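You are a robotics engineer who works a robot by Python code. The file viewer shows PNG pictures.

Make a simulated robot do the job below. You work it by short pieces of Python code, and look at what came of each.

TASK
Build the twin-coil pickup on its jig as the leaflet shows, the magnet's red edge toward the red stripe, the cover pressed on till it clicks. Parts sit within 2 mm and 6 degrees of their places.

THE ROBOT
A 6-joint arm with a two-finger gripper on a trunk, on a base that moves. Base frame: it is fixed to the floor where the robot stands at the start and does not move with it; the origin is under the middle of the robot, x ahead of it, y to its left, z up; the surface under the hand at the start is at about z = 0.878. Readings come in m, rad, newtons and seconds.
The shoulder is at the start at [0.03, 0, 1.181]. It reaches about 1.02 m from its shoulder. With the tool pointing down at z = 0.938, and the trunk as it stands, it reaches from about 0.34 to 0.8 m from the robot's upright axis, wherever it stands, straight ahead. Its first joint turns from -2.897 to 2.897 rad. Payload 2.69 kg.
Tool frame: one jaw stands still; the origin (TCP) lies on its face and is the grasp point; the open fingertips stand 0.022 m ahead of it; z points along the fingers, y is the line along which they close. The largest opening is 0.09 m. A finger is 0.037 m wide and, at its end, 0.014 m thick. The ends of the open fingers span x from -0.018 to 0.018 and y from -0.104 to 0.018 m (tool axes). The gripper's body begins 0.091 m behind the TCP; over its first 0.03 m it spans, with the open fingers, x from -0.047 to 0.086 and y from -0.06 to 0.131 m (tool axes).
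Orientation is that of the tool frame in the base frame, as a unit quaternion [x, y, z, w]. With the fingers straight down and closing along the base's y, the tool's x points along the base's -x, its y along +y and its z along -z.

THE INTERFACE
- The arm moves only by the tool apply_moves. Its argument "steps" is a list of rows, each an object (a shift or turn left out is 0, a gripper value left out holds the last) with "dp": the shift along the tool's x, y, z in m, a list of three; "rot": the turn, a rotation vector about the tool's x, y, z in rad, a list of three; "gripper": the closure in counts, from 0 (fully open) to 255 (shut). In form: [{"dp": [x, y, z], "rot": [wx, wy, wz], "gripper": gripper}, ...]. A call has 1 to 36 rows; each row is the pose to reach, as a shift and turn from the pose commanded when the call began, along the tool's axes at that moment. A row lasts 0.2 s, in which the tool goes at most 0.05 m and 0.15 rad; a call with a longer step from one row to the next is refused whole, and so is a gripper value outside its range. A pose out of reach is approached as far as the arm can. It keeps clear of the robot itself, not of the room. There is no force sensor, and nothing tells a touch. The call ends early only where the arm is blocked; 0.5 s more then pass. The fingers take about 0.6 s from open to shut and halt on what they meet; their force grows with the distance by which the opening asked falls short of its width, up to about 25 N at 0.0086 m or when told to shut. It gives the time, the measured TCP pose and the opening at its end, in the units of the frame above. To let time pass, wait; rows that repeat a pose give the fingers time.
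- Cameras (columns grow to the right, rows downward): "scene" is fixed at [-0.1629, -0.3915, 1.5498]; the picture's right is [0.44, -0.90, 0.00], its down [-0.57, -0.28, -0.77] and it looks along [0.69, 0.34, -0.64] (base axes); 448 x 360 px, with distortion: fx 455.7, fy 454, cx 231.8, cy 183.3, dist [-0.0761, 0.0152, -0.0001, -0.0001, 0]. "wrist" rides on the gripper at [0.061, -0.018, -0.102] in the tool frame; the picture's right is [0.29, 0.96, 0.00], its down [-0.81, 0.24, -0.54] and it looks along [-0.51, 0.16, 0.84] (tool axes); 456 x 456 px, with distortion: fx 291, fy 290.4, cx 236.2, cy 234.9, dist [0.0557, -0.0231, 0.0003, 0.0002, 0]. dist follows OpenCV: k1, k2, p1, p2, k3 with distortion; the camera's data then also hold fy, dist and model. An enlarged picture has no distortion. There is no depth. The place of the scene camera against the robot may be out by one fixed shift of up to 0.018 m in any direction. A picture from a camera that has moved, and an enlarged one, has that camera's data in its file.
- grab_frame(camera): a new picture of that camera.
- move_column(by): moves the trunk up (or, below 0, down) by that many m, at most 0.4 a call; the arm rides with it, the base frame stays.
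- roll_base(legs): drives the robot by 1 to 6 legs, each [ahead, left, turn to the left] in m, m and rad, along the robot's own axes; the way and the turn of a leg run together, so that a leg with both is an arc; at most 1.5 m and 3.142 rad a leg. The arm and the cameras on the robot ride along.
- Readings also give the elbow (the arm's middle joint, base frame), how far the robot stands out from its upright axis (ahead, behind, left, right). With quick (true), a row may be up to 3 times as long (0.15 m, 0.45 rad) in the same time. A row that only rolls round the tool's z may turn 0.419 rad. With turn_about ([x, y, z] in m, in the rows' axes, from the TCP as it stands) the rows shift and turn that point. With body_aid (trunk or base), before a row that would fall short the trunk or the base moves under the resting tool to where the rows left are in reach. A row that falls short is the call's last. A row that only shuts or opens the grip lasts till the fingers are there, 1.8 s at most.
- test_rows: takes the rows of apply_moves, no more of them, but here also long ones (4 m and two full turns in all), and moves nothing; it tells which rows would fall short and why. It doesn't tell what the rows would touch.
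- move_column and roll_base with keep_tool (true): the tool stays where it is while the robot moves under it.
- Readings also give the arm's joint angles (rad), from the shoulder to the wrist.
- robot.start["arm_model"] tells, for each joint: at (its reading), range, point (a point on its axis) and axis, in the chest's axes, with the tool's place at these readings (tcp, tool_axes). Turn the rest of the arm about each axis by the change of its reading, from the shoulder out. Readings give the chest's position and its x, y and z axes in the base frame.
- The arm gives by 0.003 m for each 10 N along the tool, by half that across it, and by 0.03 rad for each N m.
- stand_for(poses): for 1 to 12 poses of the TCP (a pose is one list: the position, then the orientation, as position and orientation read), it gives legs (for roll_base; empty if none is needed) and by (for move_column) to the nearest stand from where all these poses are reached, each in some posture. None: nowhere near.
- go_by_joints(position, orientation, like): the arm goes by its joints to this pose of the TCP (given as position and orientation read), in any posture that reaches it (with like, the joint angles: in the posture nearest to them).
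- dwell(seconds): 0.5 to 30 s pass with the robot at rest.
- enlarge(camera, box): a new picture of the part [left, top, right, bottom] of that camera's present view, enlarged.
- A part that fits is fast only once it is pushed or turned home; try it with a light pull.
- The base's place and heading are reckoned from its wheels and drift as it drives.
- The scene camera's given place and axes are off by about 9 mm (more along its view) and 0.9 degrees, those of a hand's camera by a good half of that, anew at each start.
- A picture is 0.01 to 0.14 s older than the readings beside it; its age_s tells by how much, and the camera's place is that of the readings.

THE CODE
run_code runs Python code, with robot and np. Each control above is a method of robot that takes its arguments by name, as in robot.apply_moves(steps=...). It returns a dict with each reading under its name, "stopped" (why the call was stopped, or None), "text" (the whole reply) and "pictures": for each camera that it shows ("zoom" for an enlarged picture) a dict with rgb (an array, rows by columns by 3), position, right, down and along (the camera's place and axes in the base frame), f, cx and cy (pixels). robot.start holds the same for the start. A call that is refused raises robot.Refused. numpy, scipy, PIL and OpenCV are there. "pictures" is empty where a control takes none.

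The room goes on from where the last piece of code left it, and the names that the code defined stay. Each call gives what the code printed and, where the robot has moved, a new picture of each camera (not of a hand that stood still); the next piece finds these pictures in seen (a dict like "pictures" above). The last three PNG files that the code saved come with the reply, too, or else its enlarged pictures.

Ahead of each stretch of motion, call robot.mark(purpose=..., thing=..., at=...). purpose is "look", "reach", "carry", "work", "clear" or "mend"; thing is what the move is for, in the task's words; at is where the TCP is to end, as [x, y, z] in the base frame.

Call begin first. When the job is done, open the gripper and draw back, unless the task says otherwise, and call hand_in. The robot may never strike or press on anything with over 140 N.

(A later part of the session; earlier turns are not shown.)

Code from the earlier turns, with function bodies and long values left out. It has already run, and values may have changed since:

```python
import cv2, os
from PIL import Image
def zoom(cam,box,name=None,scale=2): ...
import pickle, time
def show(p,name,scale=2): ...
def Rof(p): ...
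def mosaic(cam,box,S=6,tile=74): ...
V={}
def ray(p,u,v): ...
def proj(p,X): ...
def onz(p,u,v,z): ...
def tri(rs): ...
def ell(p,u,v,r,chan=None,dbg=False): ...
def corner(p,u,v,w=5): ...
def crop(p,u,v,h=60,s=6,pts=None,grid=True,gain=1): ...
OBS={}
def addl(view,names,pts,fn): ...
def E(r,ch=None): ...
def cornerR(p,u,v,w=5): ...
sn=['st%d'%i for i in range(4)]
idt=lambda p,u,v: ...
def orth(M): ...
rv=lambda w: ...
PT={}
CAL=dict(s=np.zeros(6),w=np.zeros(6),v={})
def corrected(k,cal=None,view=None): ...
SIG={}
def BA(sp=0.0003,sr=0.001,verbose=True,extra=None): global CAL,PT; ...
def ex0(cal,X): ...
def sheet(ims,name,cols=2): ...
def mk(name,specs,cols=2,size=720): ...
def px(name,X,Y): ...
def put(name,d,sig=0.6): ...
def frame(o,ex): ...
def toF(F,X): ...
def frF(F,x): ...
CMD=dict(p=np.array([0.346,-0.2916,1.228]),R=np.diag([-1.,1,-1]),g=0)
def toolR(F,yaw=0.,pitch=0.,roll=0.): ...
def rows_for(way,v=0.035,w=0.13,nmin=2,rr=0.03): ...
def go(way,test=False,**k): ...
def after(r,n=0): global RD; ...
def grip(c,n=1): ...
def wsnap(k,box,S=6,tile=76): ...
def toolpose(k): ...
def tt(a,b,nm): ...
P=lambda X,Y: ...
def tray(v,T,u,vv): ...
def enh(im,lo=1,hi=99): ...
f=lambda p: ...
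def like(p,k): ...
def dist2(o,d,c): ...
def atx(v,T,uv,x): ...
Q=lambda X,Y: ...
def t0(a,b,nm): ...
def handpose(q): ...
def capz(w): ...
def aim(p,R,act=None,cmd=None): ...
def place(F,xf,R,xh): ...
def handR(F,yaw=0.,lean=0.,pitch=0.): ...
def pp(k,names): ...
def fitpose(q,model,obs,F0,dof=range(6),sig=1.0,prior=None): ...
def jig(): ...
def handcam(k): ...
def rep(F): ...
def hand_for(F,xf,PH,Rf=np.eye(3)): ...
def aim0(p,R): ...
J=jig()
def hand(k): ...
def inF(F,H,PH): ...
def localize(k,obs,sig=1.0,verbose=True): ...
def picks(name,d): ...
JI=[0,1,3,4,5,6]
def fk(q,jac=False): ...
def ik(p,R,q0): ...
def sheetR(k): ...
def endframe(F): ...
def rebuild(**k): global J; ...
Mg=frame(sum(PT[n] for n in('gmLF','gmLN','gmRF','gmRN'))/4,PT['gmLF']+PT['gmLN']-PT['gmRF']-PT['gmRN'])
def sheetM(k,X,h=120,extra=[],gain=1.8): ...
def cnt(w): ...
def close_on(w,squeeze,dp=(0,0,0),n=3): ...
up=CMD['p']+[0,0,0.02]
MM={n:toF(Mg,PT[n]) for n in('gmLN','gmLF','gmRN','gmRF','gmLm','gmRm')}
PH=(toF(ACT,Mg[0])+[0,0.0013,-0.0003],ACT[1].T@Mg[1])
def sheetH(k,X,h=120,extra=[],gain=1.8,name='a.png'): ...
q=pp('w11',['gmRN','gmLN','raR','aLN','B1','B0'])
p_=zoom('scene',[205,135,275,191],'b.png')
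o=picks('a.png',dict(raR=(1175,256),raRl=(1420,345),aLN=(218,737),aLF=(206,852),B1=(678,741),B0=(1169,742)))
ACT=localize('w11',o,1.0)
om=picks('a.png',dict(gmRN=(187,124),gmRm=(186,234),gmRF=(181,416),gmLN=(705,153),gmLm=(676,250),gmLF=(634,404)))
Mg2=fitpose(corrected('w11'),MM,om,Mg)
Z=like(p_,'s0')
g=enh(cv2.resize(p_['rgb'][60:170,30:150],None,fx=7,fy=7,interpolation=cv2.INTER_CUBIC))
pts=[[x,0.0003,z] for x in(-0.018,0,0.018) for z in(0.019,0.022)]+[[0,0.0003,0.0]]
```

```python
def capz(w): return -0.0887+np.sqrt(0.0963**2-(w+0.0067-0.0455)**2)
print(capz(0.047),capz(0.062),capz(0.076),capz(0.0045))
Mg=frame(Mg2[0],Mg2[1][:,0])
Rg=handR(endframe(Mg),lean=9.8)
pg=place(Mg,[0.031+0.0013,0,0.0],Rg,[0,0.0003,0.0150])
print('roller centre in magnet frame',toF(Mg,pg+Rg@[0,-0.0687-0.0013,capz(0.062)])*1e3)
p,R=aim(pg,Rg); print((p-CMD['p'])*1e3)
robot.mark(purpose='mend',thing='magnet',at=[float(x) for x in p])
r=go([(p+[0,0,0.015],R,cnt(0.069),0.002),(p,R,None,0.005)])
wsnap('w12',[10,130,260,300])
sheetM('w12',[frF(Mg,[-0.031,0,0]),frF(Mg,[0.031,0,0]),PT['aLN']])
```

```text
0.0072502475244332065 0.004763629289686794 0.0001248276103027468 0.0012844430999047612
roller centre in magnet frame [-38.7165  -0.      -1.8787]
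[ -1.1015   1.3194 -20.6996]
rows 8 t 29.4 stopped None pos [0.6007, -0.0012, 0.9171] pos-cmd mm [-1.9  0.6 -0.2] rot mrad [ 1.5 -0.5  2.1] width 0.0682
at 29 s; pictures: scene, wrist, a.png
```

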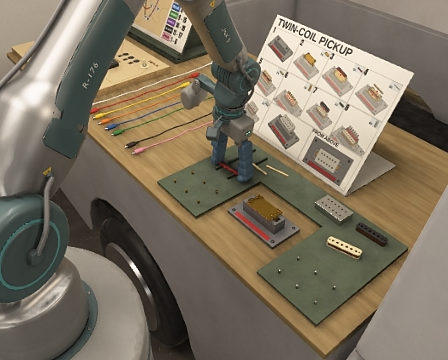

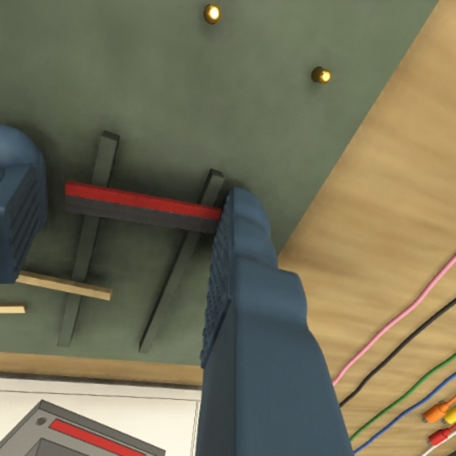

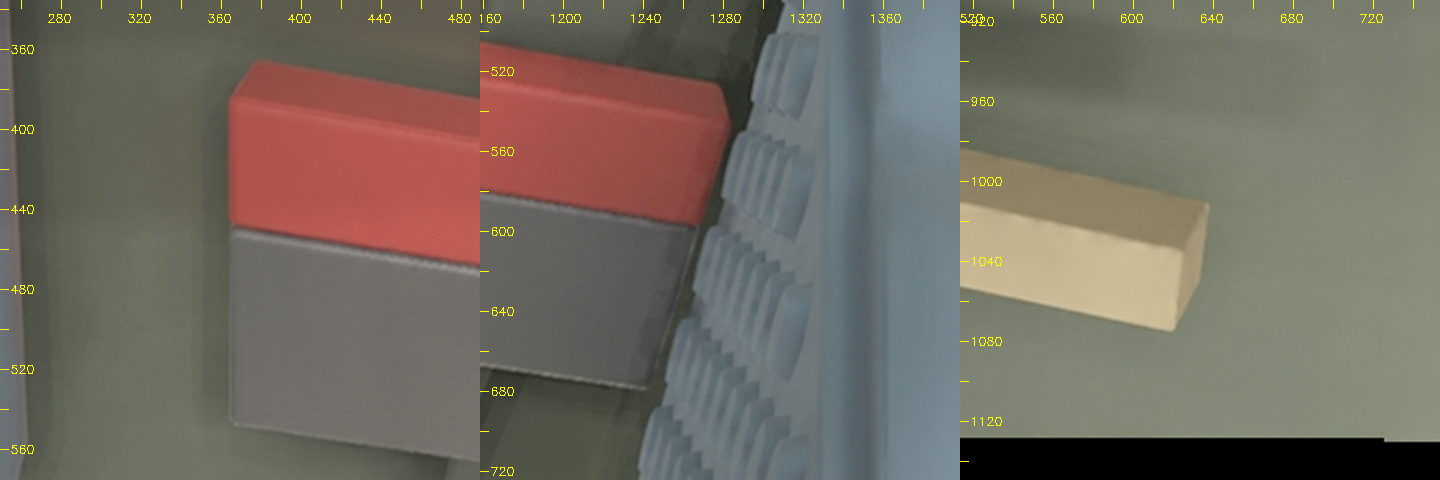

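```python
o=picks('a.png',dict(gmRN=(229,101),gmRm=(229,224),gmRF=(230,425),gmLN=(731,124),gmLm=(699,227),gmLF=(648,390),aLN=(1183,249),aLF=(1174,332)))
o2={(tuple(np.round(toF(J,frF(Mg,MM[n]))*1e3,3)) if n in MM else n):v for n,v in o.items()}
ACT=localize('w12',o2,1.0)
print(np.round(toF(ACT,frF(Mg,[MM[n] for n in('gmLN','gmLF','gmRN','gmRF')]))*1e3,2))
rc=toF(Mg,frF(ACT,[0,-0.0687-0.0008,capz(0.062)]))*1e3; print('roller',rc)
if -3.2<rc[2]<-0.8:
    r=close_on(0.062,0.004,(0,-0.0003,0))
    wsnap('w13',[10,130,260,300])
    sheetM('w13',[frF(Mg,[-0.031,0,0]),frF(Mg,[0.031,0,0]),PT['aLN']])
```

```text
loc [-1.27  1.13  0.82 -0.93 -0.48  0.8 ] res {0: 0.7, 1: 1.6, 2: 0.5, 3: 0.6, 4: 0.2, 5: 0.5, 'aLN': 0.4, 'aLF': 0.2}
w12 hand-cmd mm [-1.51  1.45  2.14] mrad [ 1.8 -2.6 -0.9]
[[  5.5   -0.27  15.94]
 [ -6.79  -0.24  15.96]
 [  5.5  -61.1    5.07]
 [ -6.69 -61.09   5.03]]
roller [-39.2295   0.588   -1.179 ]
rows 6 t 31.2 stopped None pos [0.6022, -0.0005, 0.9175] pos-cmd mm [-0.3  1.6  0.3] rot mrad [2.3 3.6 0.2] width 0.0603
at 31 s; pictures: scene, wrist, a.png
```

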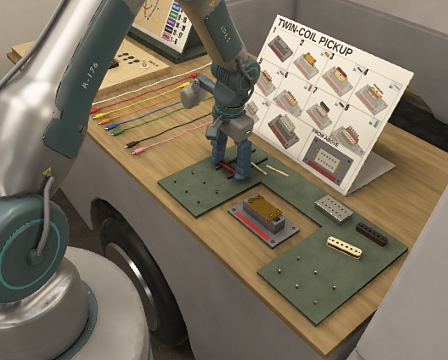

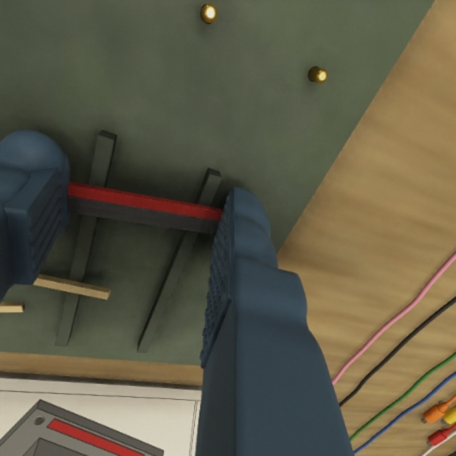

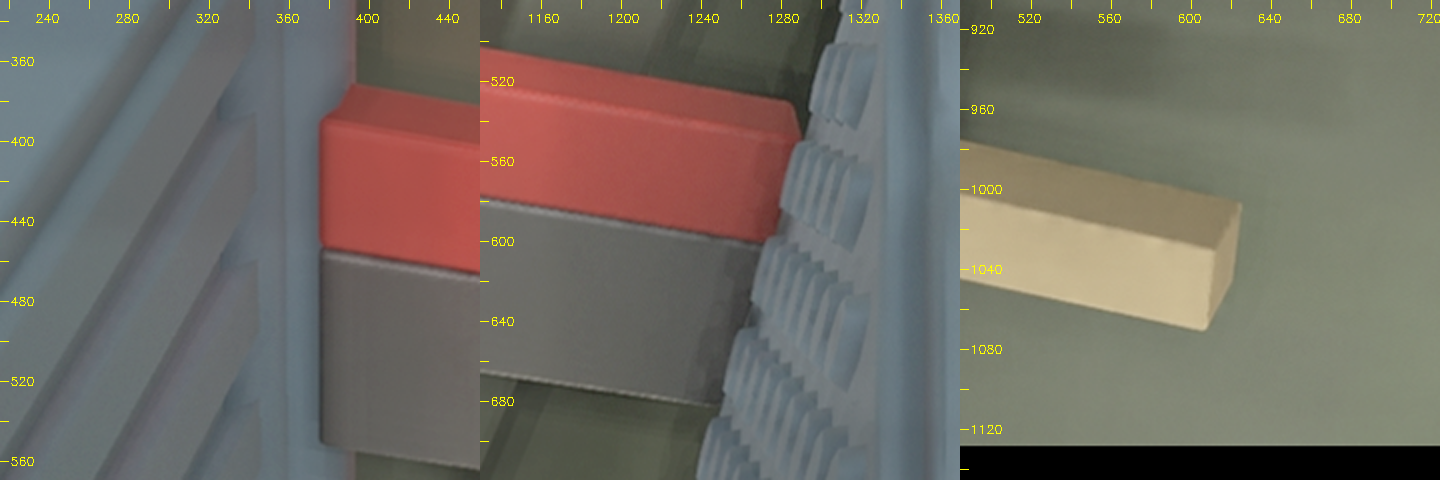

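```python
PH=(toF(ACT,Mg[0])+[0,0.0008,0],ACT[1].T@Mg[1])
up=CMD['p']+[0,0,0.04]+J[1]@[-0.01,0.003,0]
robot.mark(purpose='carry',thing='magnet',at=[float(x) for x in up])
r=go([(CMD['p']+[0,0,0.012],None,None,0.008),(up,None,None,0.015)])
wsnap('w14',[10,130,260,300])
sheetH('w14',frF(PH,[[-0.031,0,0],[0.031,0,0]]))
```

```text
rows 5 t 32.7 stopped None pos [0.596, -0.0081, 0.9568] pos-cmd mm [ 0.3  1.9 -0.4] rot mrad [2.3 3.6 0.2] width 0.0603
at 33 s; pictures: scene, wrist, a.png
```

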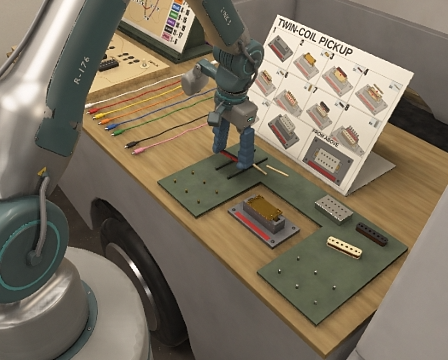

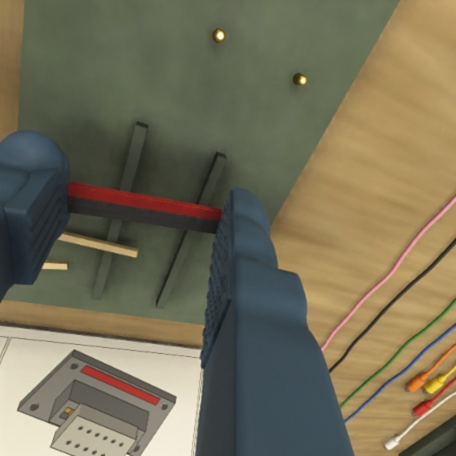

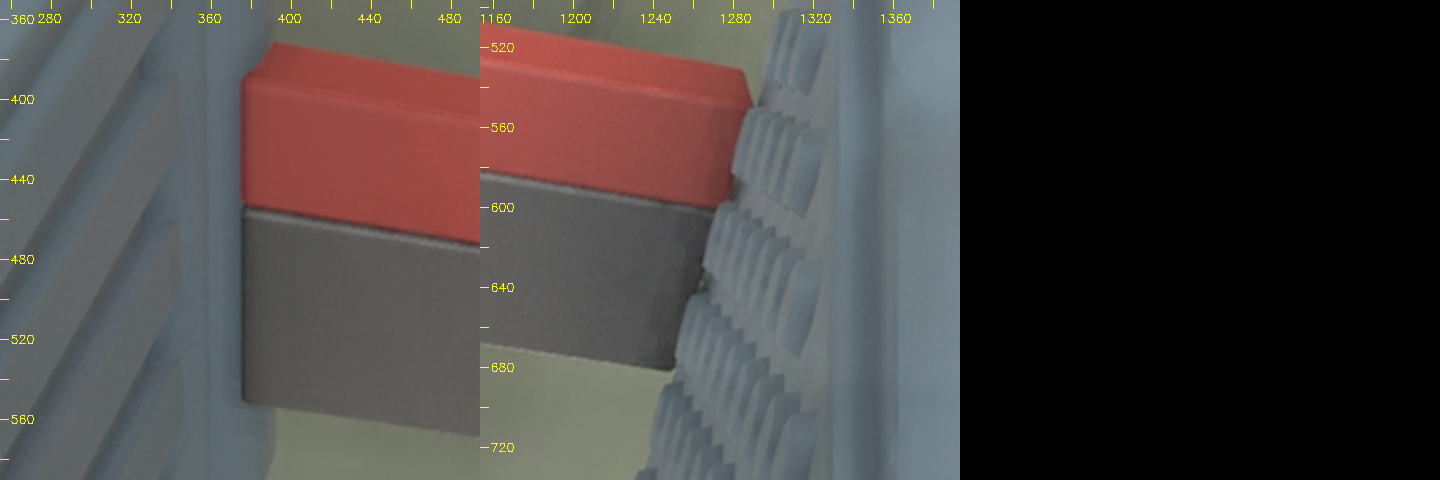

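```python
o=picks('a.png',dict(gmRN=(242,80),gmRm=(242,203),gmRF=(242,402),gmLN=(756,106),gmLF=(674,372)))
PH=fitpose(handcam('w14'),MM,o,PH,prior=[0.001,0.001,0.001,0.01,0.02,0.02])
print(np.round(frF(PH,[MM[n] for n in('gmLN','gmLF','gmRN','gmRF')])*1e3,2))
h=hand_for(J,[0,-0.0005,0.0205],PH); p,R=aim0(*h)
robot.mark(purpose='carry',thing='magnet',at=[float(x) for x in p])
r=go([(p+[0,0,0.008]+J[1]@[0.01,-0.003,0],R,None,0.028),(p,R,None,0.008)])
wsnap('w15',[0,30,290,330]); show(V['w15'],'a.png',0.8)
```

```text
fit rms px 0.47 delta [-0.13 -0.17 -0.13  0.18 -0.91  0.31]
[[  5.34   0.38  16.02]
 [ -6.95   0.42  16.04]
 [  5.32 -60.45   5.2 ]
 [ -6.87 -60.44   5.16]]
rows 9 t 35.5 stopped None pos [0.4918, -0.1378, 0.9584] pos-cmd mm [-0.4  0.7  1. ] rot mrad [-3.2  1.9 -1.6] width 0.0603
at 36 s; pictures: scene, wrist, a.png
```

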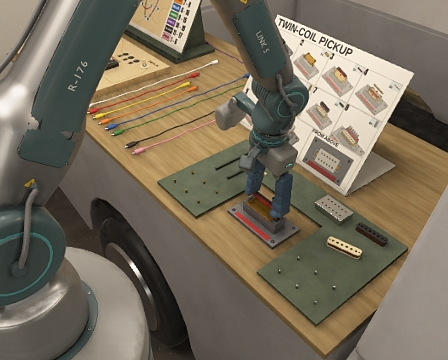

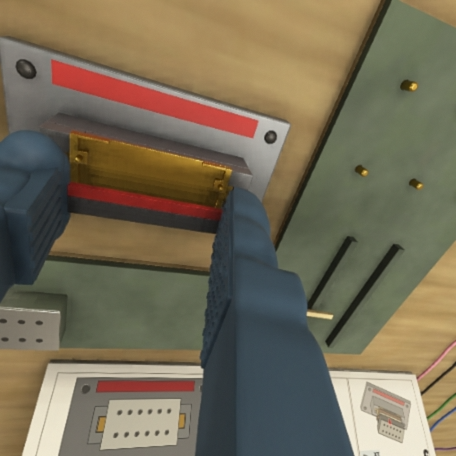

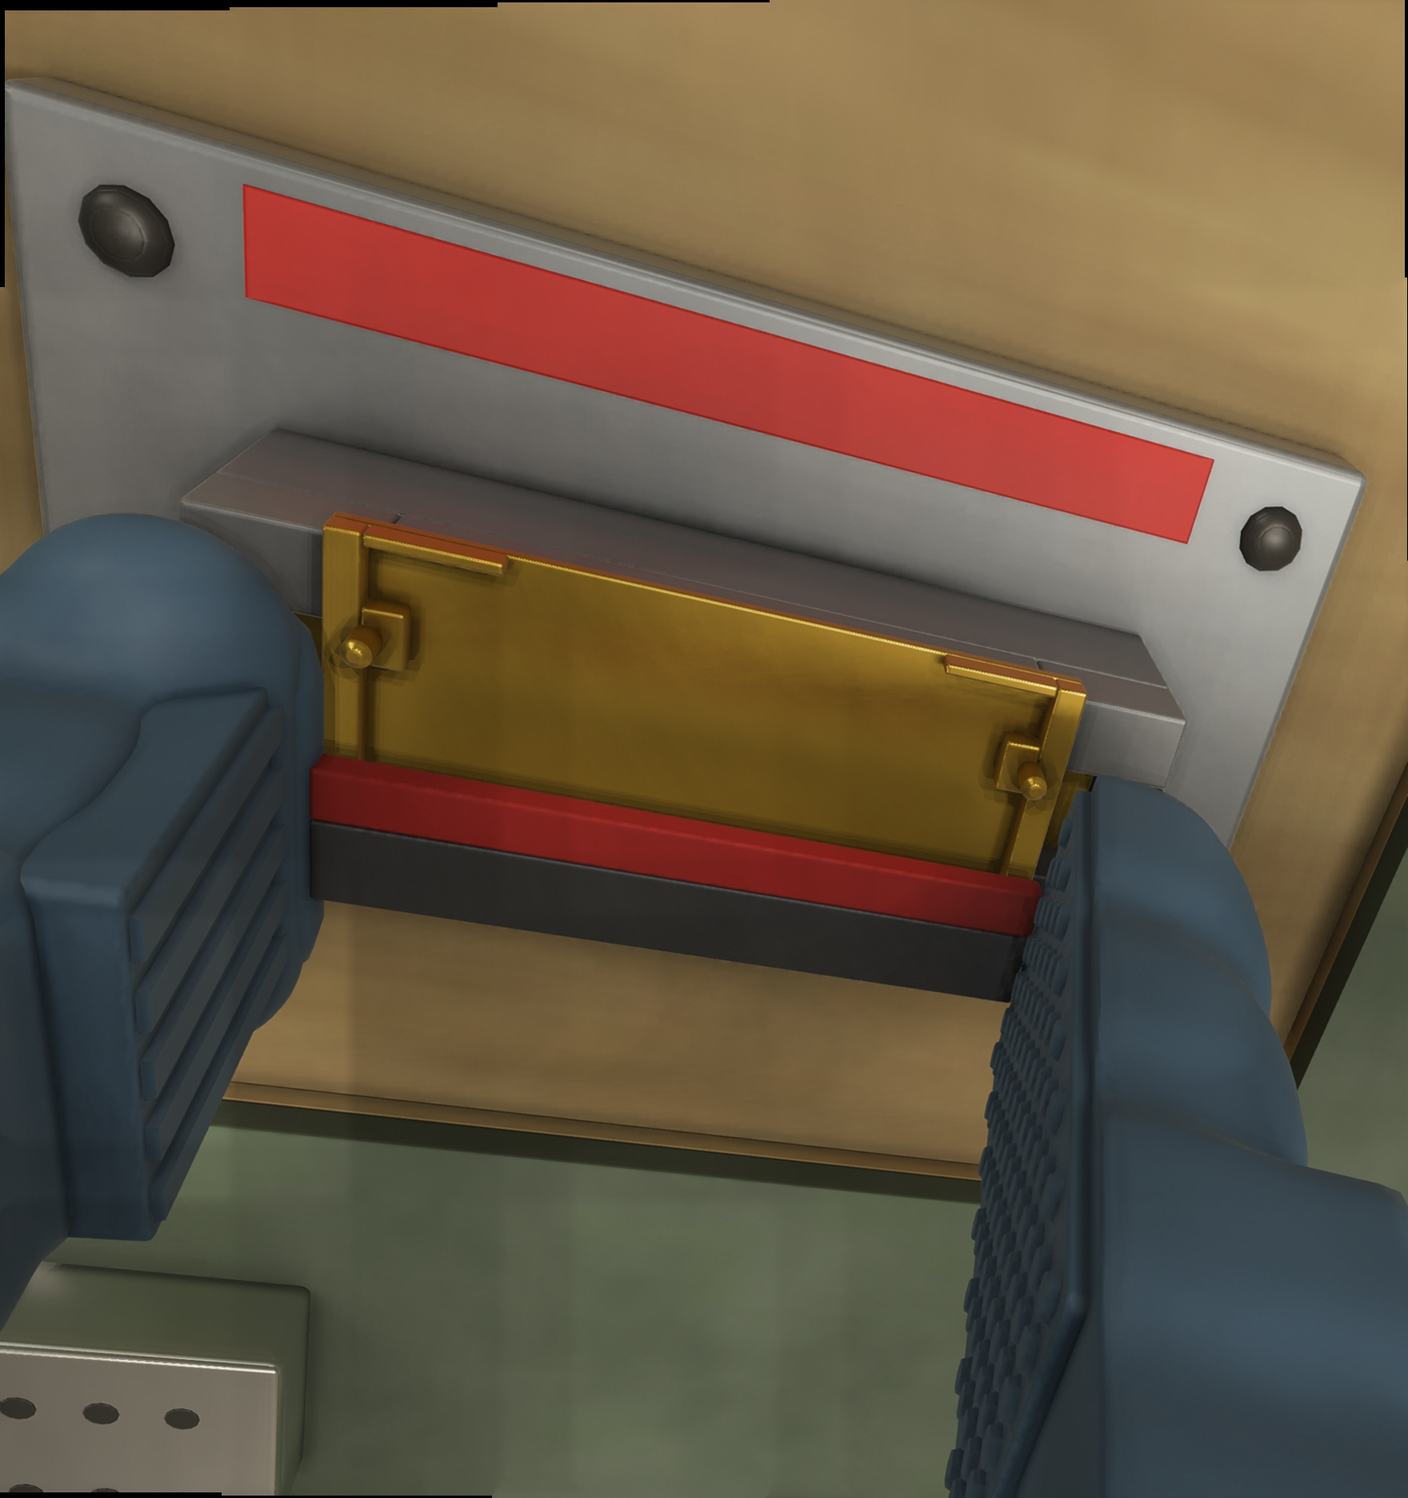

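```python
k=1/0.8
addl('w15',['st3','st2','st0','st1'],[(243*k,184*k),(246*k,297*k),(1214*k,460*k),(1188*k,543*k)],lambda p,u,v:cornerR(p,u,v,8))
addl('w15',['cv0','cv1'],[(181*k,1418*k),(100*k,1413*k)],E(17))
mk('a.png',[('w15',375*k,595*k,120,None,1.6),('w15',1025*k,735*k,120,None,1.6),('w8',215/.7,345/.7,120,None,1.4),('w8',490/.7,425/.7,120,None,1.4),('w8',145/.7,845/.7,120),('w8',360/.7,875/.7,120)],size=720)
```

```text
at 36 s; pictures: none, as the robot has not moved
```

```python
print(os.path.getmtime('a.png')-time.time(), Image.open('a.png').size)
mk('a.png',[('w15',375*k,595*k,120,None,1.6),('w15',1025*k,735*k,120,None,1.6)],size=720)
mk('b.png',[('w8',215/.7,345/.7,120,None,1.4),('w8',490/.7,425/.7,120,None,1.4),('w8',145/.7,845/.7,120),('w8',360/.7,875/.7,120)],size=720)
```

```text
-7.937515020370483 (1440, 2160)
at 36 s; pictures: a.png, b.png
```

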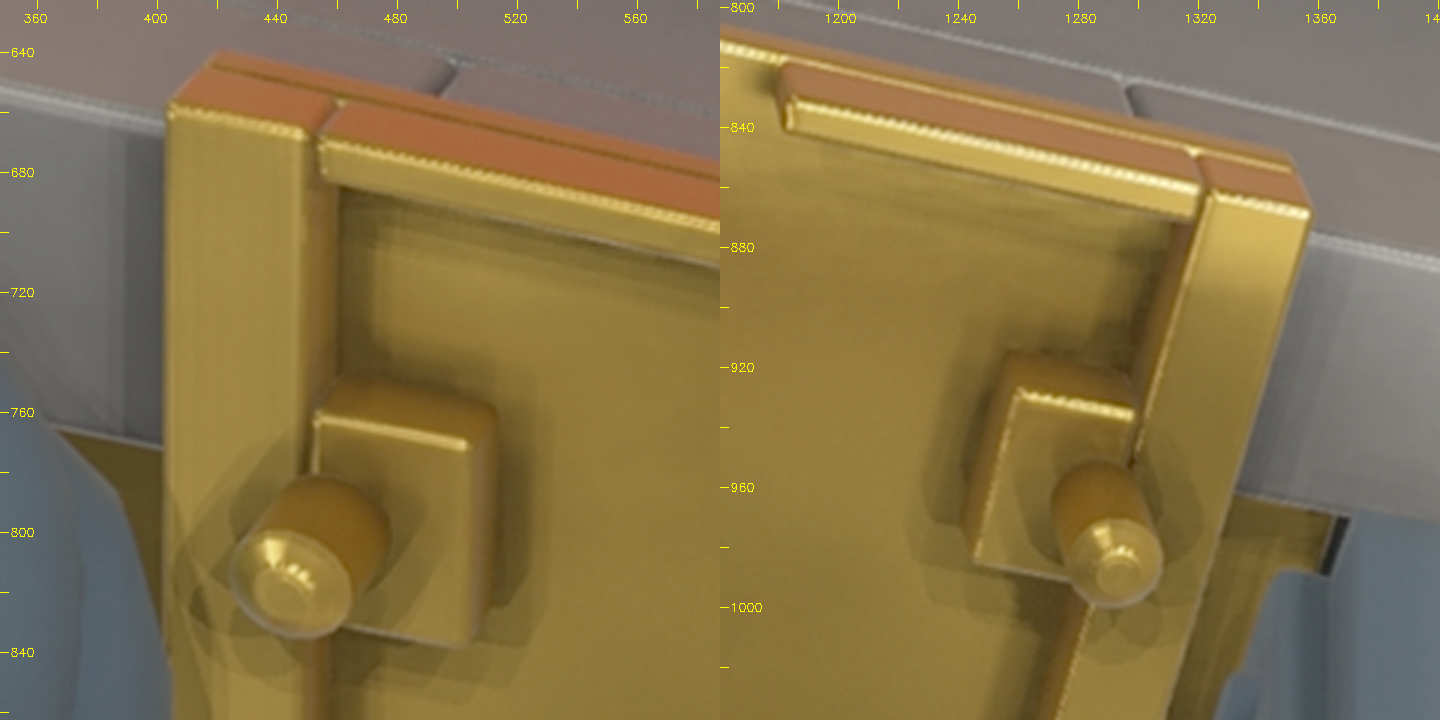

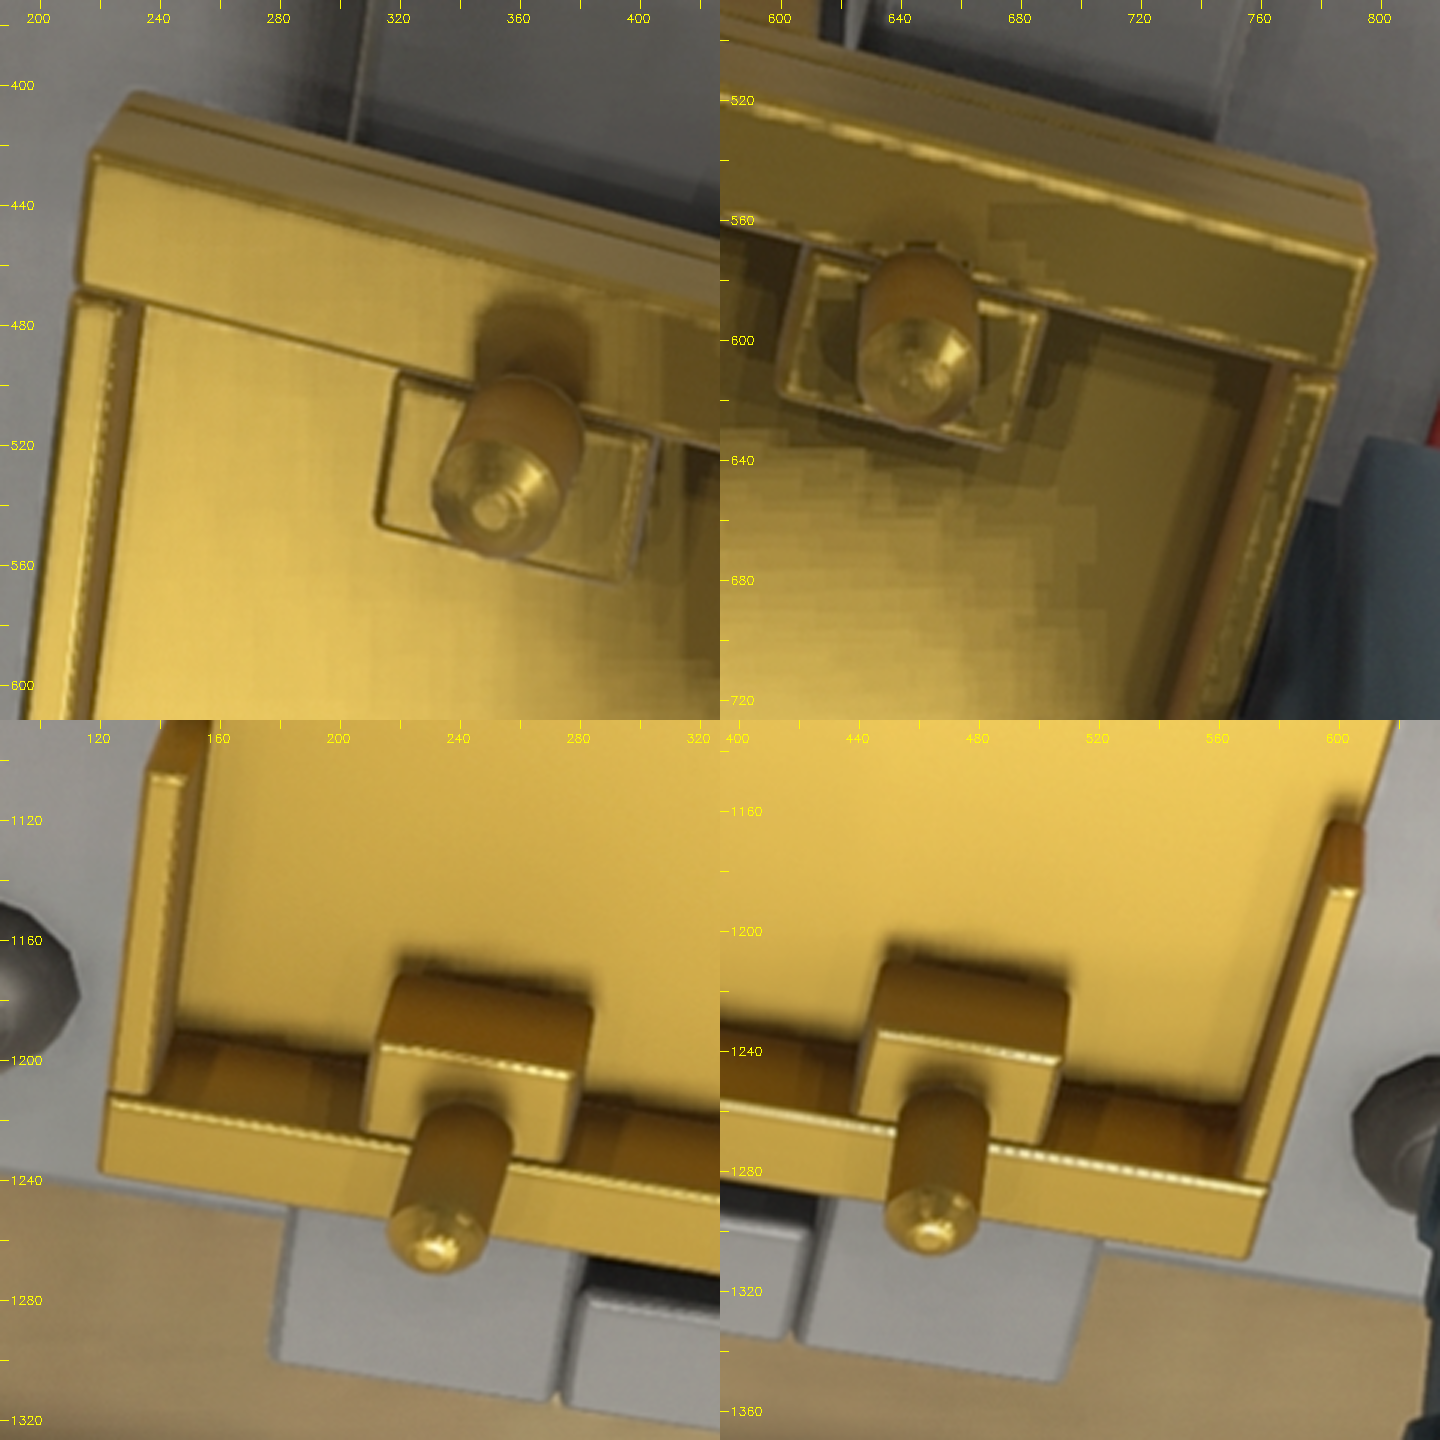

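```python
for n in ['jRF','jRN','st2','st3','B2','B1','B0','bRN']: OBS[('w8',n)]=tuple(pp('w8',[n])[0]); SIG[('w8',n)]=1.2
put('a.png',dict(qRN=(165,108),qLN=(1315,212),hRN=(283,591),hLN=(1115,573),uRNo=(474,444),uRNi=(466,650),uLNo=(1014,392),uLNi=(973,565),eRN=(313,183),eLN=(1198,222),sLN=(783,131)),sig=1.2)
put('b.png',dict(qRF=(89,151),qRN=(1379,255),qLF=(98,1172),qLN=(1250,1261),hRF=(494,514),hRN=(914,385),hLF=(432,1256),hLN=(928,1237),uRNo=(1006,452),uRNi=(779,396),uLNo=(1063,1058),uLNi=(873,1029),
    eRN=(1288,366),eLN=(1240,1180),sLN=(1328,886),jLF=(268,1361),jLN=(1062,1385)),sig=1.2)
for n in sn: SIG[('w15',n)]=1.0
rebuild()
for n in 'qRN qLN hRN hLN uRNo uRNi uLNo uLNi eRN eLN sLN'.split(): print(n,np.round(toF(J,PT[n])*1e3,2))
W=corrected('w8')
for n,z in(('qRF','qRN'),('qLF','qLN'),('hRF','hRN'),('hLF','hLN')): PT[n]=onz(W,*OBS[('w8',n)],PT[z][2]); print(n,np.round(toF(J,PT[n])*1e3,2))
ACT=hand('w15'); inF(J,ACT,PH)
```

```text
cost 70.98605320610851 n 745
scene [ 0.0018 -0.0033 -0.0107 -0.0052  0.0072 -0.0108] [0.0022 0.003  0.003  0.0011 0.0023 0.0023]
wrist [ 0.0068 -0.0019 -0.0001  0.0048  0.0081  0.0064] [0.0008 0.002  0.003  0.0011 0.0019 0.0028]
w0 [ 0.04  0.32 -0.54  1.5   1.74  0.6 ]
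w1 [-0.09  0.4   0.94 -0.28 -1.4   0.06]
w15 [ 0.01  0.23  0.5   0.14 -0.41 -0.79]
w2 [ 0.45 -1.15 -0.4   0.18 -1.3  -1.33]
w5 [-0.58  0.38  0.63  2.42 -0.69  0.61]
w8 [ 0.09 -0.04 -0.01 -1.54 -0.66  0.45]
w9 [ 0.1  -0.25 -1.29  3.09  0.65  0.16]
s0 rms 0.47 []
w0 rms 0.44 [('pRN', np.float64(1.3))]
w1 rms 0.56 []
w2 rms 0.57 []
w5 rms 0.86 []
w9 rms 0.45 []
w15 rms 0.51 []
w8 rms 0.67 []
qRN [-34.52  17.72   4.12]
qLN [34.32 17.74  3.75]
hRN [-30.91   8.45   8.49]
hLN [30.64  8.38  8.39]
uRNo [-27.94  11.15   3.9 ]
uRNi [-27.96   5.99   4.01]
uLNo [27.67 11.07  3.94]
uLNi [27.86  5.86  3.87]
eRN [-31.49  16.6    3.89]
eLN [31.3  16.78  3.75]
sLN [19.99 16.76  3.84]
qRF [-34.53 -19.16   4.12]
qLF [ 34.28 -19.25   3.75]
hRF [-30.82  -9.84   8.49]
hLF [30.7  -9.94  8.39]
w15 hand-cmd mm [0.16 1.63 2.33] mrad [ 0.1  1.  -1.3]
part at mm [-0.06 -2.13 21.84] deg [ 0.06  0.02 -0.12]
at 36 s; pictures: none, as the robot has not moved
```

```python
Q0=frame((PT['hRN']+PT['hLN']+PT['hRF']+PT['hLF'])/4,PT['hLN']+PT['hLF']-PT['hRN']-PT['hRF'])
Q0=(frF(J,[*toF(J,Q0[0])[:2],0.]),Q0[1]); print(toF(J,Q0[0])*1e3)   # plate frame, z=0 at the pedestal top
def feat(im):
    g=np.sqrt(im.astype(np.float32)+8); return cv2.GaussianBlur(g,(0,0),1.0)-cv2.GaussianBlur(g,(0,0),9)
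def track(k,ref,names,h=22,sr=36,thr=0.7,verbose=True):
    A=corrected(ref); B=corrected(k); out={}; sc={}
    for n in names:
        X=PT[n]; u=proj(B,X); u0=np.round(u).astype(int); m=h+20
        gx,gy=np.meshgrid(np.arange(-m,m+1),np.arange(-m,m+1))
        d=np.stack([(u[0]+gx-B['cx'])/B['f'],(u[1]+gy-B['cy'])/B['f'],np.ones(gx.shape)],-1)@Rof(B)
        Wp=B['position']+d*((X[2]-B['position'][2])/d[...,2:3]); uv=proj(A,Wp).astype(np.float32)
        T=feat(cv2.remap(A['rgb'],uv[...,0],uv[...,1],cv2.INTER_CUBIC))[20:-20,20:-20]
        M=h+sr+20; H_,W_=B['rgb'].shape[:2]
        if not(h<u0[0]<W_-h and h<u0[1]<H_-h): continue
        S_=feat(cv2.getRectSubPix(B['rgb'],(2*M+1,2*M+1),(float(u0[0]),float(u0[1]))))[20:-20,20:-20]
        c=cv2.matchTemplate(S_,T,cv2.TM_CCOEFF_NORMED); j,i=np.unravel_index(c.argmax(),c.shape); sc[n]=round(float(c.max()),2)
        if c.max()<thr or not(0<i<2*sr and 0<j<2*sr): continue
        dx=0.5*(c[j,i-1]-c[j,i+1])/(c[j,i-1]-2*c[j,i]+c[j,i+1]); dy=0.5*(c[j-1,i]-c[j+1,i])/(c[j-1,i]-2*c[j,i]+c[j+1,i])
        out[n]=(u0[0]+i-sr+dx,u0[1]+j-sr+dy)
    if verbose: print('ncc',sc)
    return out
LM15=['st0','st1','st2','st3','qRN','qLN','hRN','hLN','uRNo','uLNo','sLN','cv0','cv1']
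def look(k,ref,names,box):
    wsnap(k,box); o=track(k,ref,names); global ACT; ACT=localize(k,o,0.8); return ACT
p,R=aim(*hand_for(Q0,[0,0,0.0150],PH))
r=go([(p,R,None,0.003)])
look('w16','w15',LM15,[0,30,290,350]); inF(Q0,ACT,PH)
print('tip',toF(Q0,frF(ACT,[0,0.0003,0.018]))*1e3,'roller',toF(Q0,frF(ACT,[0,-0.067,capz(0.0603)]))*1e3)
```

```text
[-0.0948 -0.7371  0.    ]
rows 3 t 36.4 stopped None pos [0.4893, -0.1367, 0.9511] pos-cmd mm [-1.6  1.3  0.6] rot mrad [-1.1  2.5 -2.2] width 0.0603
ncc {'st0': 0.99, 'st1': 1.0, 'st2': 0.99, 'st3': 0.99, 'qRN': 0.81, 'qLN': 0.76, 'hRN': 0.59, 'hLN': 0.77, 'uRNo': 0.96, 'uLNo': 0.97, 'sLN': 0.82, 'cv0': 1.0, 'cv1': 0.99}
loc [ 0.36  0.36  0.78 -0.11 -0.46  0.21] res {'st0': 0.1, 'st1': 0.4, 'st2': 0.3, 'st3': 0.3, 'qRN': 1.0, 'qLN': 1.0, 'hLN': 0.2, 'uRNo': 0.7, 'uLNo': 0.5, 'sLN': 0.7, 'cv0': 0.2, 'cv1': 0.2}
w16 hand-cmd mm [-0.98  1.58  2.13] mrad [ 0.6  2.3 -2.3]
part at mm [-0.51  1.07 14.8 ] deg [ 0.08  0.   -0.06]
tip [30.6352  1.8505 12.8233] roller [-37.8714   1.8835  13.693 ]
at 36 s; pictures: scene, wrist, 453_zoom.png, 454_zoom.png, 455_zoom.png
```

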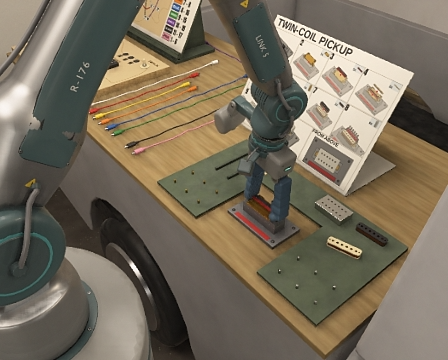

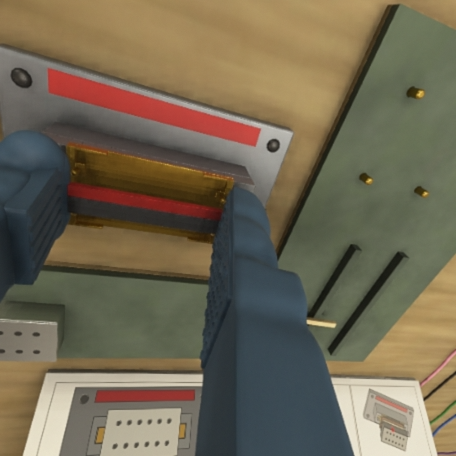

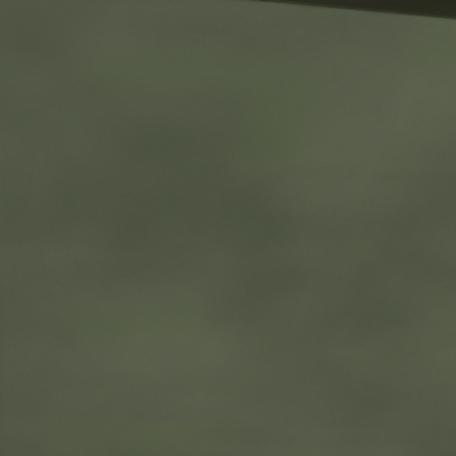

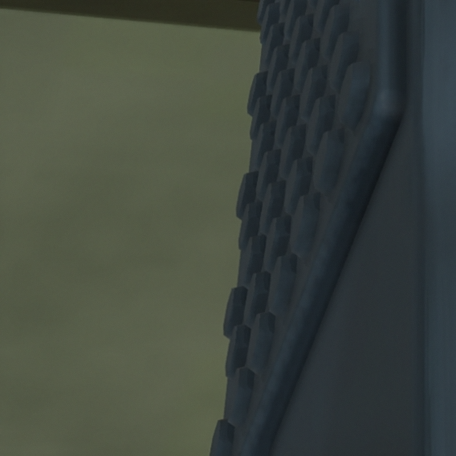

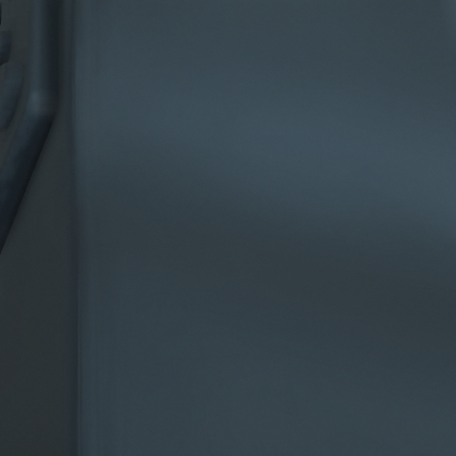

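```python
def tiny(): Image.new('RGB',(8,8)).save('z.png')
j0=RD['joint angles'],RD['chest position'],RD['chest axes']
r=robot.dwell(seconds=1.0); after(r); print(j0); print(RD['joint angles'],RD['chest position'],RD['chest axes'])
look('w17','w15',LM15,[0,30,290,350]); inF(Q0,ACT,PH); tiny()
```

```text
rows 0 t 37.4 stopped None pos [0.4895, -0.1366, 0.9512] pos-cmd mm [-1.4  1.4  0.7] rot mrad [-3.1  2.9 -2.2] width 0.0603
([0.375, 0.588, 0.0, 2.051, 0.356, 0.52, -0.267], [0.0028, -0.0011, 1.1812], [[1.0, 0.0, -0.0028], [0.0, 1.0, 0.001], [0.0028, -0.001, 1.0]])
[0.375, 0.588, 0.0, 2.051, 0.354, 0.52, -0.265] [0.0029, -0.0011, 1.1812] [[1.0, 0.0, -0.0029], [0.0, 1.0, 0.0009], [0.0029, -0.0009, 1.0]]
ncc {'st0': 1.0, 'st1': 0.98, 'st2': 0.99, 'st3': 0.99, 'qRN': 0.8, 'qLN': 0.74, 'hRN': 0.54, 'hLN': 0.79, 'uRNo': 0.96, 'uLNo': 0.97, 'sLN': 0.81, 'cv0': 1.0, 'cv1': 0.99}
loc [ 0.07  0.49  0.59 -0.08 -0.61  0.07] res {'st0': 0.2, 'st1': 0.3, 'st2': 0.3, 'st3': 0.4, 'qRN': 1.1, 'qLN': 0.8, 'hLN': 0.2, 'uRNo': 0.8, 'uLNo': 0.4, 'sLN': 0.6, 'cv0': 0.1, 'cv1': 0.2}
w17 hand-cmd mm [-1.08  1.69  2.03] mrad [ 0.1  2.2 -1.9]
part at mm [-0.46  1.2  14.71] deg [ 0.06  0.03 -0.04]
at 37 s; pictures: scene, wrist, z.png
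```

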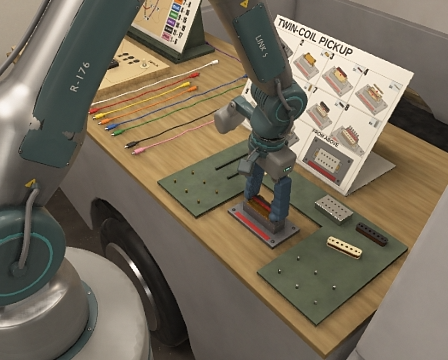

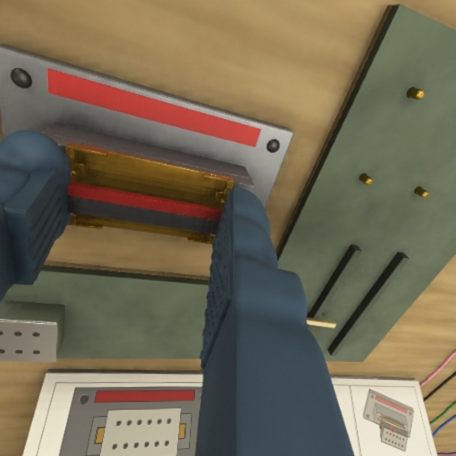

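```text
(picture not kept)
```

```python
qn=np.array(RD['joint angles'])[JI]
def jerr(k):
    H=handpose(corrected(k)); qc=ik(*V[k]['cmd'],qn); return qc,ik(*H,qc)-qc
prev=None
for k in ['w1','w2','w5','w6','w7','w8','w9','w10','w11','w12','w15','w16','w17']:
    qc,e=jerr(k)
    print(k,'q',np.round(qc,2),'dq',None if prev is None else np.round((qc-prev)*1e3),'err',np.round(e*1e3,1)); prev=qc
print(np.round(fk(qn,True)[2],3)); print(J[1])
```

```text
w1 q [ 0.74  0.56  1.98 -0.    0.6  -1.9 ] dq None err [-6.7 -5.7  5.6 -7.4  1.4 16.6]
w2 q [ 0.73  0.71  1.95 -0.03  0.53 -1.88] dq [ -6. 148. -30. -25. -70.  22.] err [-1.7 -5.1  9.5  1.7 -4.2  1.5]
w5 q [ 0.36  0.6   2.05  0.    0.55 -1.51] dq [-369. -113.  101.   29.   18.  365.] err [-3.4 -7.6  7.2  0.5  5.2  1.9]
w6 q [ 0.36  0.61  2.05  0.    0.53 -1.51] dq [ -1.  17.  -4.  -0. -16.   4.] err [ -4.9 -10.9   9.7   1.3  -0.3   9.3]
w7 q [ 0.36  0.62  2.04  0.    0.53 -1.51] dq [ 1.  9. -3. -2.  1. -6.] err [-5.7 -5.3  6.1 -2.1  0.3 11.7]
w8 q [ 0.36  0.63  2.05  0.    0.52 -1.52] dq [  1.   7.   3.   4. -13.  -3.] err [-2.5 -4.6  3.2 -0.9  6.   4.9]
w9 q [0.05 0.77 1.73 0.22 0.61 0.07] dq [-310.  143. -312.  216.   93. 1588.] err [-3.2 -3.1  7.2  6.1 -2.7 -3.3]
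w10 q [0.06 0.79 1.73 0.22 0.59 0.06] dq [  2.  21.   1.   2. -22.  -9.] err [-4.8 -4.1  5.9 -1.2 -1.4  7.9]
w11 q [0.06 0.76 1.74 0.21 0.62 0.07] dq [  1. -36.   3. -10.  33.  11.] err [-5.9 -3.1  3.3 -5.9 -2.  12.3]
w12 q [ 0.07  0.8   1.74  0.31  0.59 -0.04] dq [  17.   36.    7.   97.  -37. -110.] err [-1.9 -6.7  8.2  5.  -3.4 -1.8]
w15 q [ 0.38  0.59  2.03  0.35  0.54 -0.26] dq [ 304. -206.  289.   38.  -50. -223.] err [-3.4 -5.2  0.7 -3.3  4.3  8.4]
w16 q [ 0.38  0.6   2.04  0.36  0.52 -0.27] dq [  0.  12.   6.  11. -17. -14.] err [-2.5 -6.   3.3 -3.2  3.8  8.3]
w17 q [ 0.38  0.6   2.04  0.36  0.52 -0.27] dq [0. 0. 0. 0. 0. 0.] err [-2.8 -6.1  3.9 -3.5  3.   8.4]
[[-0.136 -0.212 -0.506  0.074 -0.185  0.   ]
 [-0.457  0.084  0.199  0.09   0.15  -0.   ]
 [-0.    -0.475 -0.217  0.02   0.01  -0.   ]
 [-0.     0.366  0.366  0.448  0.626  0.072]
 [ 0.     0.93   0.93  -0.176  0.761  0.157]
 [-1.     0.     0.    -0.876  0.167 -0.985]]
[[ 0.4069 -0.9135  0.    ]
 [ 0.9135  0.4069  0.    ]
 [ 0.      0.      1.    ]]
at 37 s; pictures: none, as the robot has not moved
```

```python
p,R=aim(*hand_for(Q0,[0,0,0.0130],PH)); R=CMD['R']
r=go([(p,R,None,0.001)],nmin=3)
look('w18','w15',LM15,[0,30,290,350]); inF(Q0,ACT,PH); tiny()
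```

```text
rows 3 t 38.4 stopped None pos [0.4914, -0.1368, 0.9504] pos-cmd mm [-0.7  1.2  1.6] rot mrad [-4.6  5.3 -2.1] width 0.0603
ncc {'st0': 0.99, 'st1': 0.98, 'st2': 0.99, 'st3': 0.99, 'qRN': 0.82, 'qLN': 0.81, 'hRN': 0.49, 'hLN': 0.62, 'uRNo': 0.94, 'uLNo': 0.97, 'sLN': 0.91, 'cv0': 0.99, 'cv1': 1.0}
loc [ -0.43  -0.05   1.39  11.09 -11.7    3.94] res {'st0': 1.3, 'st1': 1.3, 'st2': 1.9, 'st3': 2.5, 'qRN': 3.2, 'qLN': 2.9, 'uRNo': 2.0, 'uLNo': 1.5, 'sLN': 0.2, 'cv0': 0.1, 'cv1': 1.1}
w18 hand-cmd mm [-1.54  0.92  2.74] mrad [10.3 -6.5  0.4]
part at mm [-0.7   0.02 13.38] deg [-0.16 -0.71  0.09]
at 38 s; pictures: scene, wrist, z.png
```

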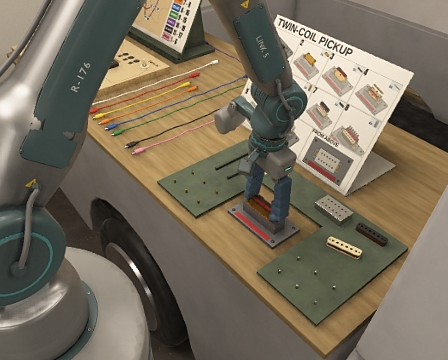

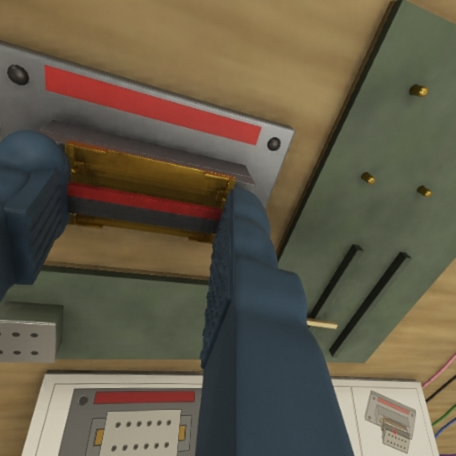

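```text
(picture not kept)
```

```python
ST=['st0','st1','st2','st3','cv0','cv1']; QL=['qRN','qLN','hRN','hLN','uRNo','uLNo','sLN']
def look2(k,ref='w15',box=None):
    global ACT
    if box: wsnap(k,box)
    CAL['v'].pop(k,None)
    ACT=localize(k,track(k,ref,ST),0.6)
    o=track(k,ref,QL,thr=0.6)
    Q=fitpose(corrected(k),{n:toF(Q0,PT[n]) for n in o},o,Q0,dof=[0,1,5]); return Q
Q1=look2('w18'); inF(Q1,ACT,PH)
print('tip',toF(Q1,frF(ACT,[0,0.0003,0.018]))*1e3,'roller',toF(Q1,frF(ACT,[0,-0.067,capz(0.0603)]))*1e3)
q=pp('w18',['hRN','hLN']); mk('a.png',[('w18',q[0][0],q[0][1]+60,200,q,1.9),('w18',q[1][0],q[1][1]+60,200,q,1.9)])
p_=zoom('scene',[235,175,300,227],'b.png')
```

```text
ncc {'st0': 0.99, 'st1': 0.98, 'st2': 0.99, 'st3': 0.99, 'cv0': 0.99, 'cv1': 1.0}
loc [ 0.32  0.89  0.77 -1.19 -1.12  0.43] res {'st0': 0.1, 'st1': 0.2, 'st2': 0.0, 'st3': 0.1, 'cv0': 0.1, 'cv1': 0.1}
w18 hand-cmd mm [-0.79  1.85  2.14] mrad [-2.   4.  -3.2]
ncc {'qRN': 0.82, 'qLN': 0.81, 'hRN': 0.49, 'hLN': 0.62, 'uRNo': 0.94, 'uLNo': 0.97, 'sLN': 0.91}
fit rms px 0.52 delta [ 0.77  0.02 -0.54]
part at mm [-0.56 -0.14 13.2 ] deg [ 0.11  0.18 -0.08]
tip [30.5825  0.6262 11.1226] roller [-37.9212   0.6813  12.204 ]
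at 38 s; pictures: a.png, b.png
```

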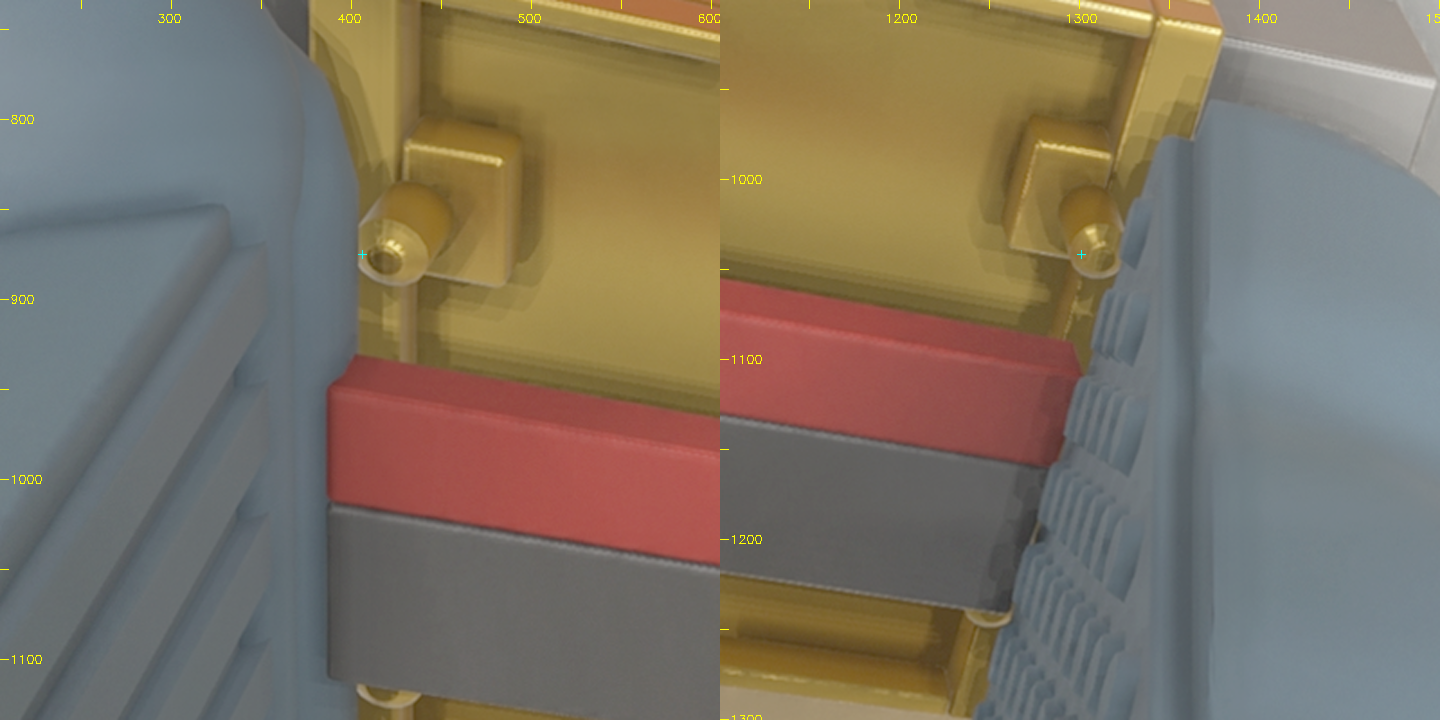

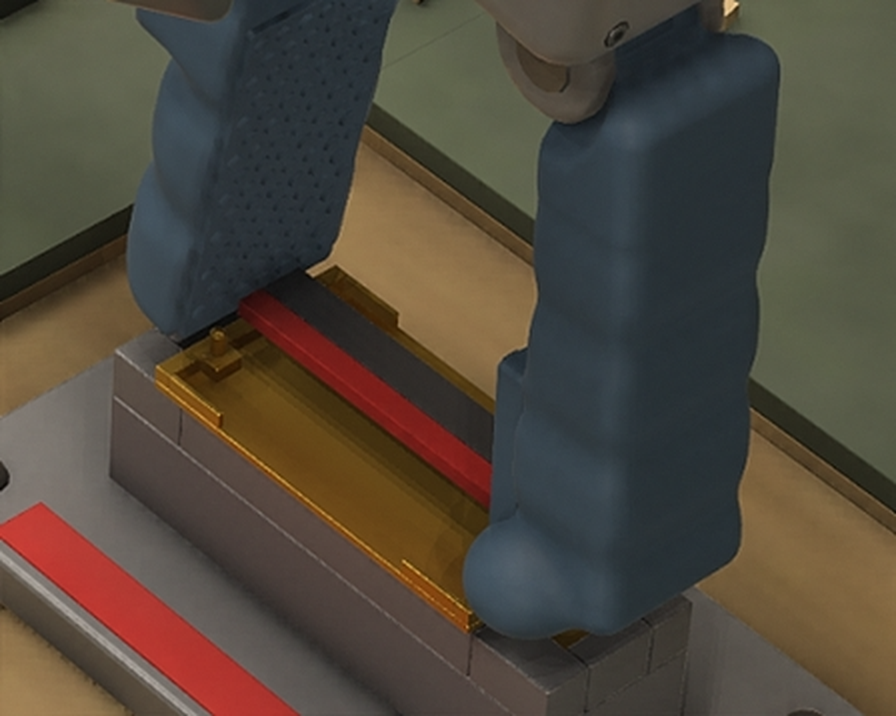

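```python
def nudge(F,d,n=3):
    return go([(CMD['p']+F[1]@(np.array(d)/1e3),None,None,0.001)],nmin=n)
r=nudge(J,[0.7,0.14,1.2])
Q1=look2('w19',box=[0,30,290,350]); inF(Q1,ACT,PH); tiny()
```

```text
rows 3 t 39.2 stopped None pos [0.4921, -0.136, 0.9507] pos-cmd mm [-0.2  1.3  0.7] rot mrad [-5.   3.3 -2.3] width 0.0603
ncc {'st0': 0.99, 'st1': 1.0, 'st2': 1.0, 'st3': 0.99, 'cv0': 1.0, 'cv1': 0.99}
loc [-0.42 -0.01 -0.02 -0.21  0.16  1.17] res {'st0': 0.0, 'st1': 0.1, 'st2': 0.1, 'st3': 0.1, 'cv0': 0.1, 'cv1': 0.1}
w19 hand-cmd mm [-0.33  1.76  2.04] mrad [-3.1  3.7 -2.4]
ncc {'qRN': 0.85, 'qLN': 0.85, 'hRN': 0.49, 'hLN': 0.85, 'uRNo': 0.96, 'uLNo': 0.97, 'sLN': 0.94}
fit rms px 0.42 delta [0.88 0.02 0.24]
part at mm [ 0.13 -0.49 14.32] deg [ 0.06  0.23 -0.08]
at 39 s; pictures: scene, wrist, z.png
```

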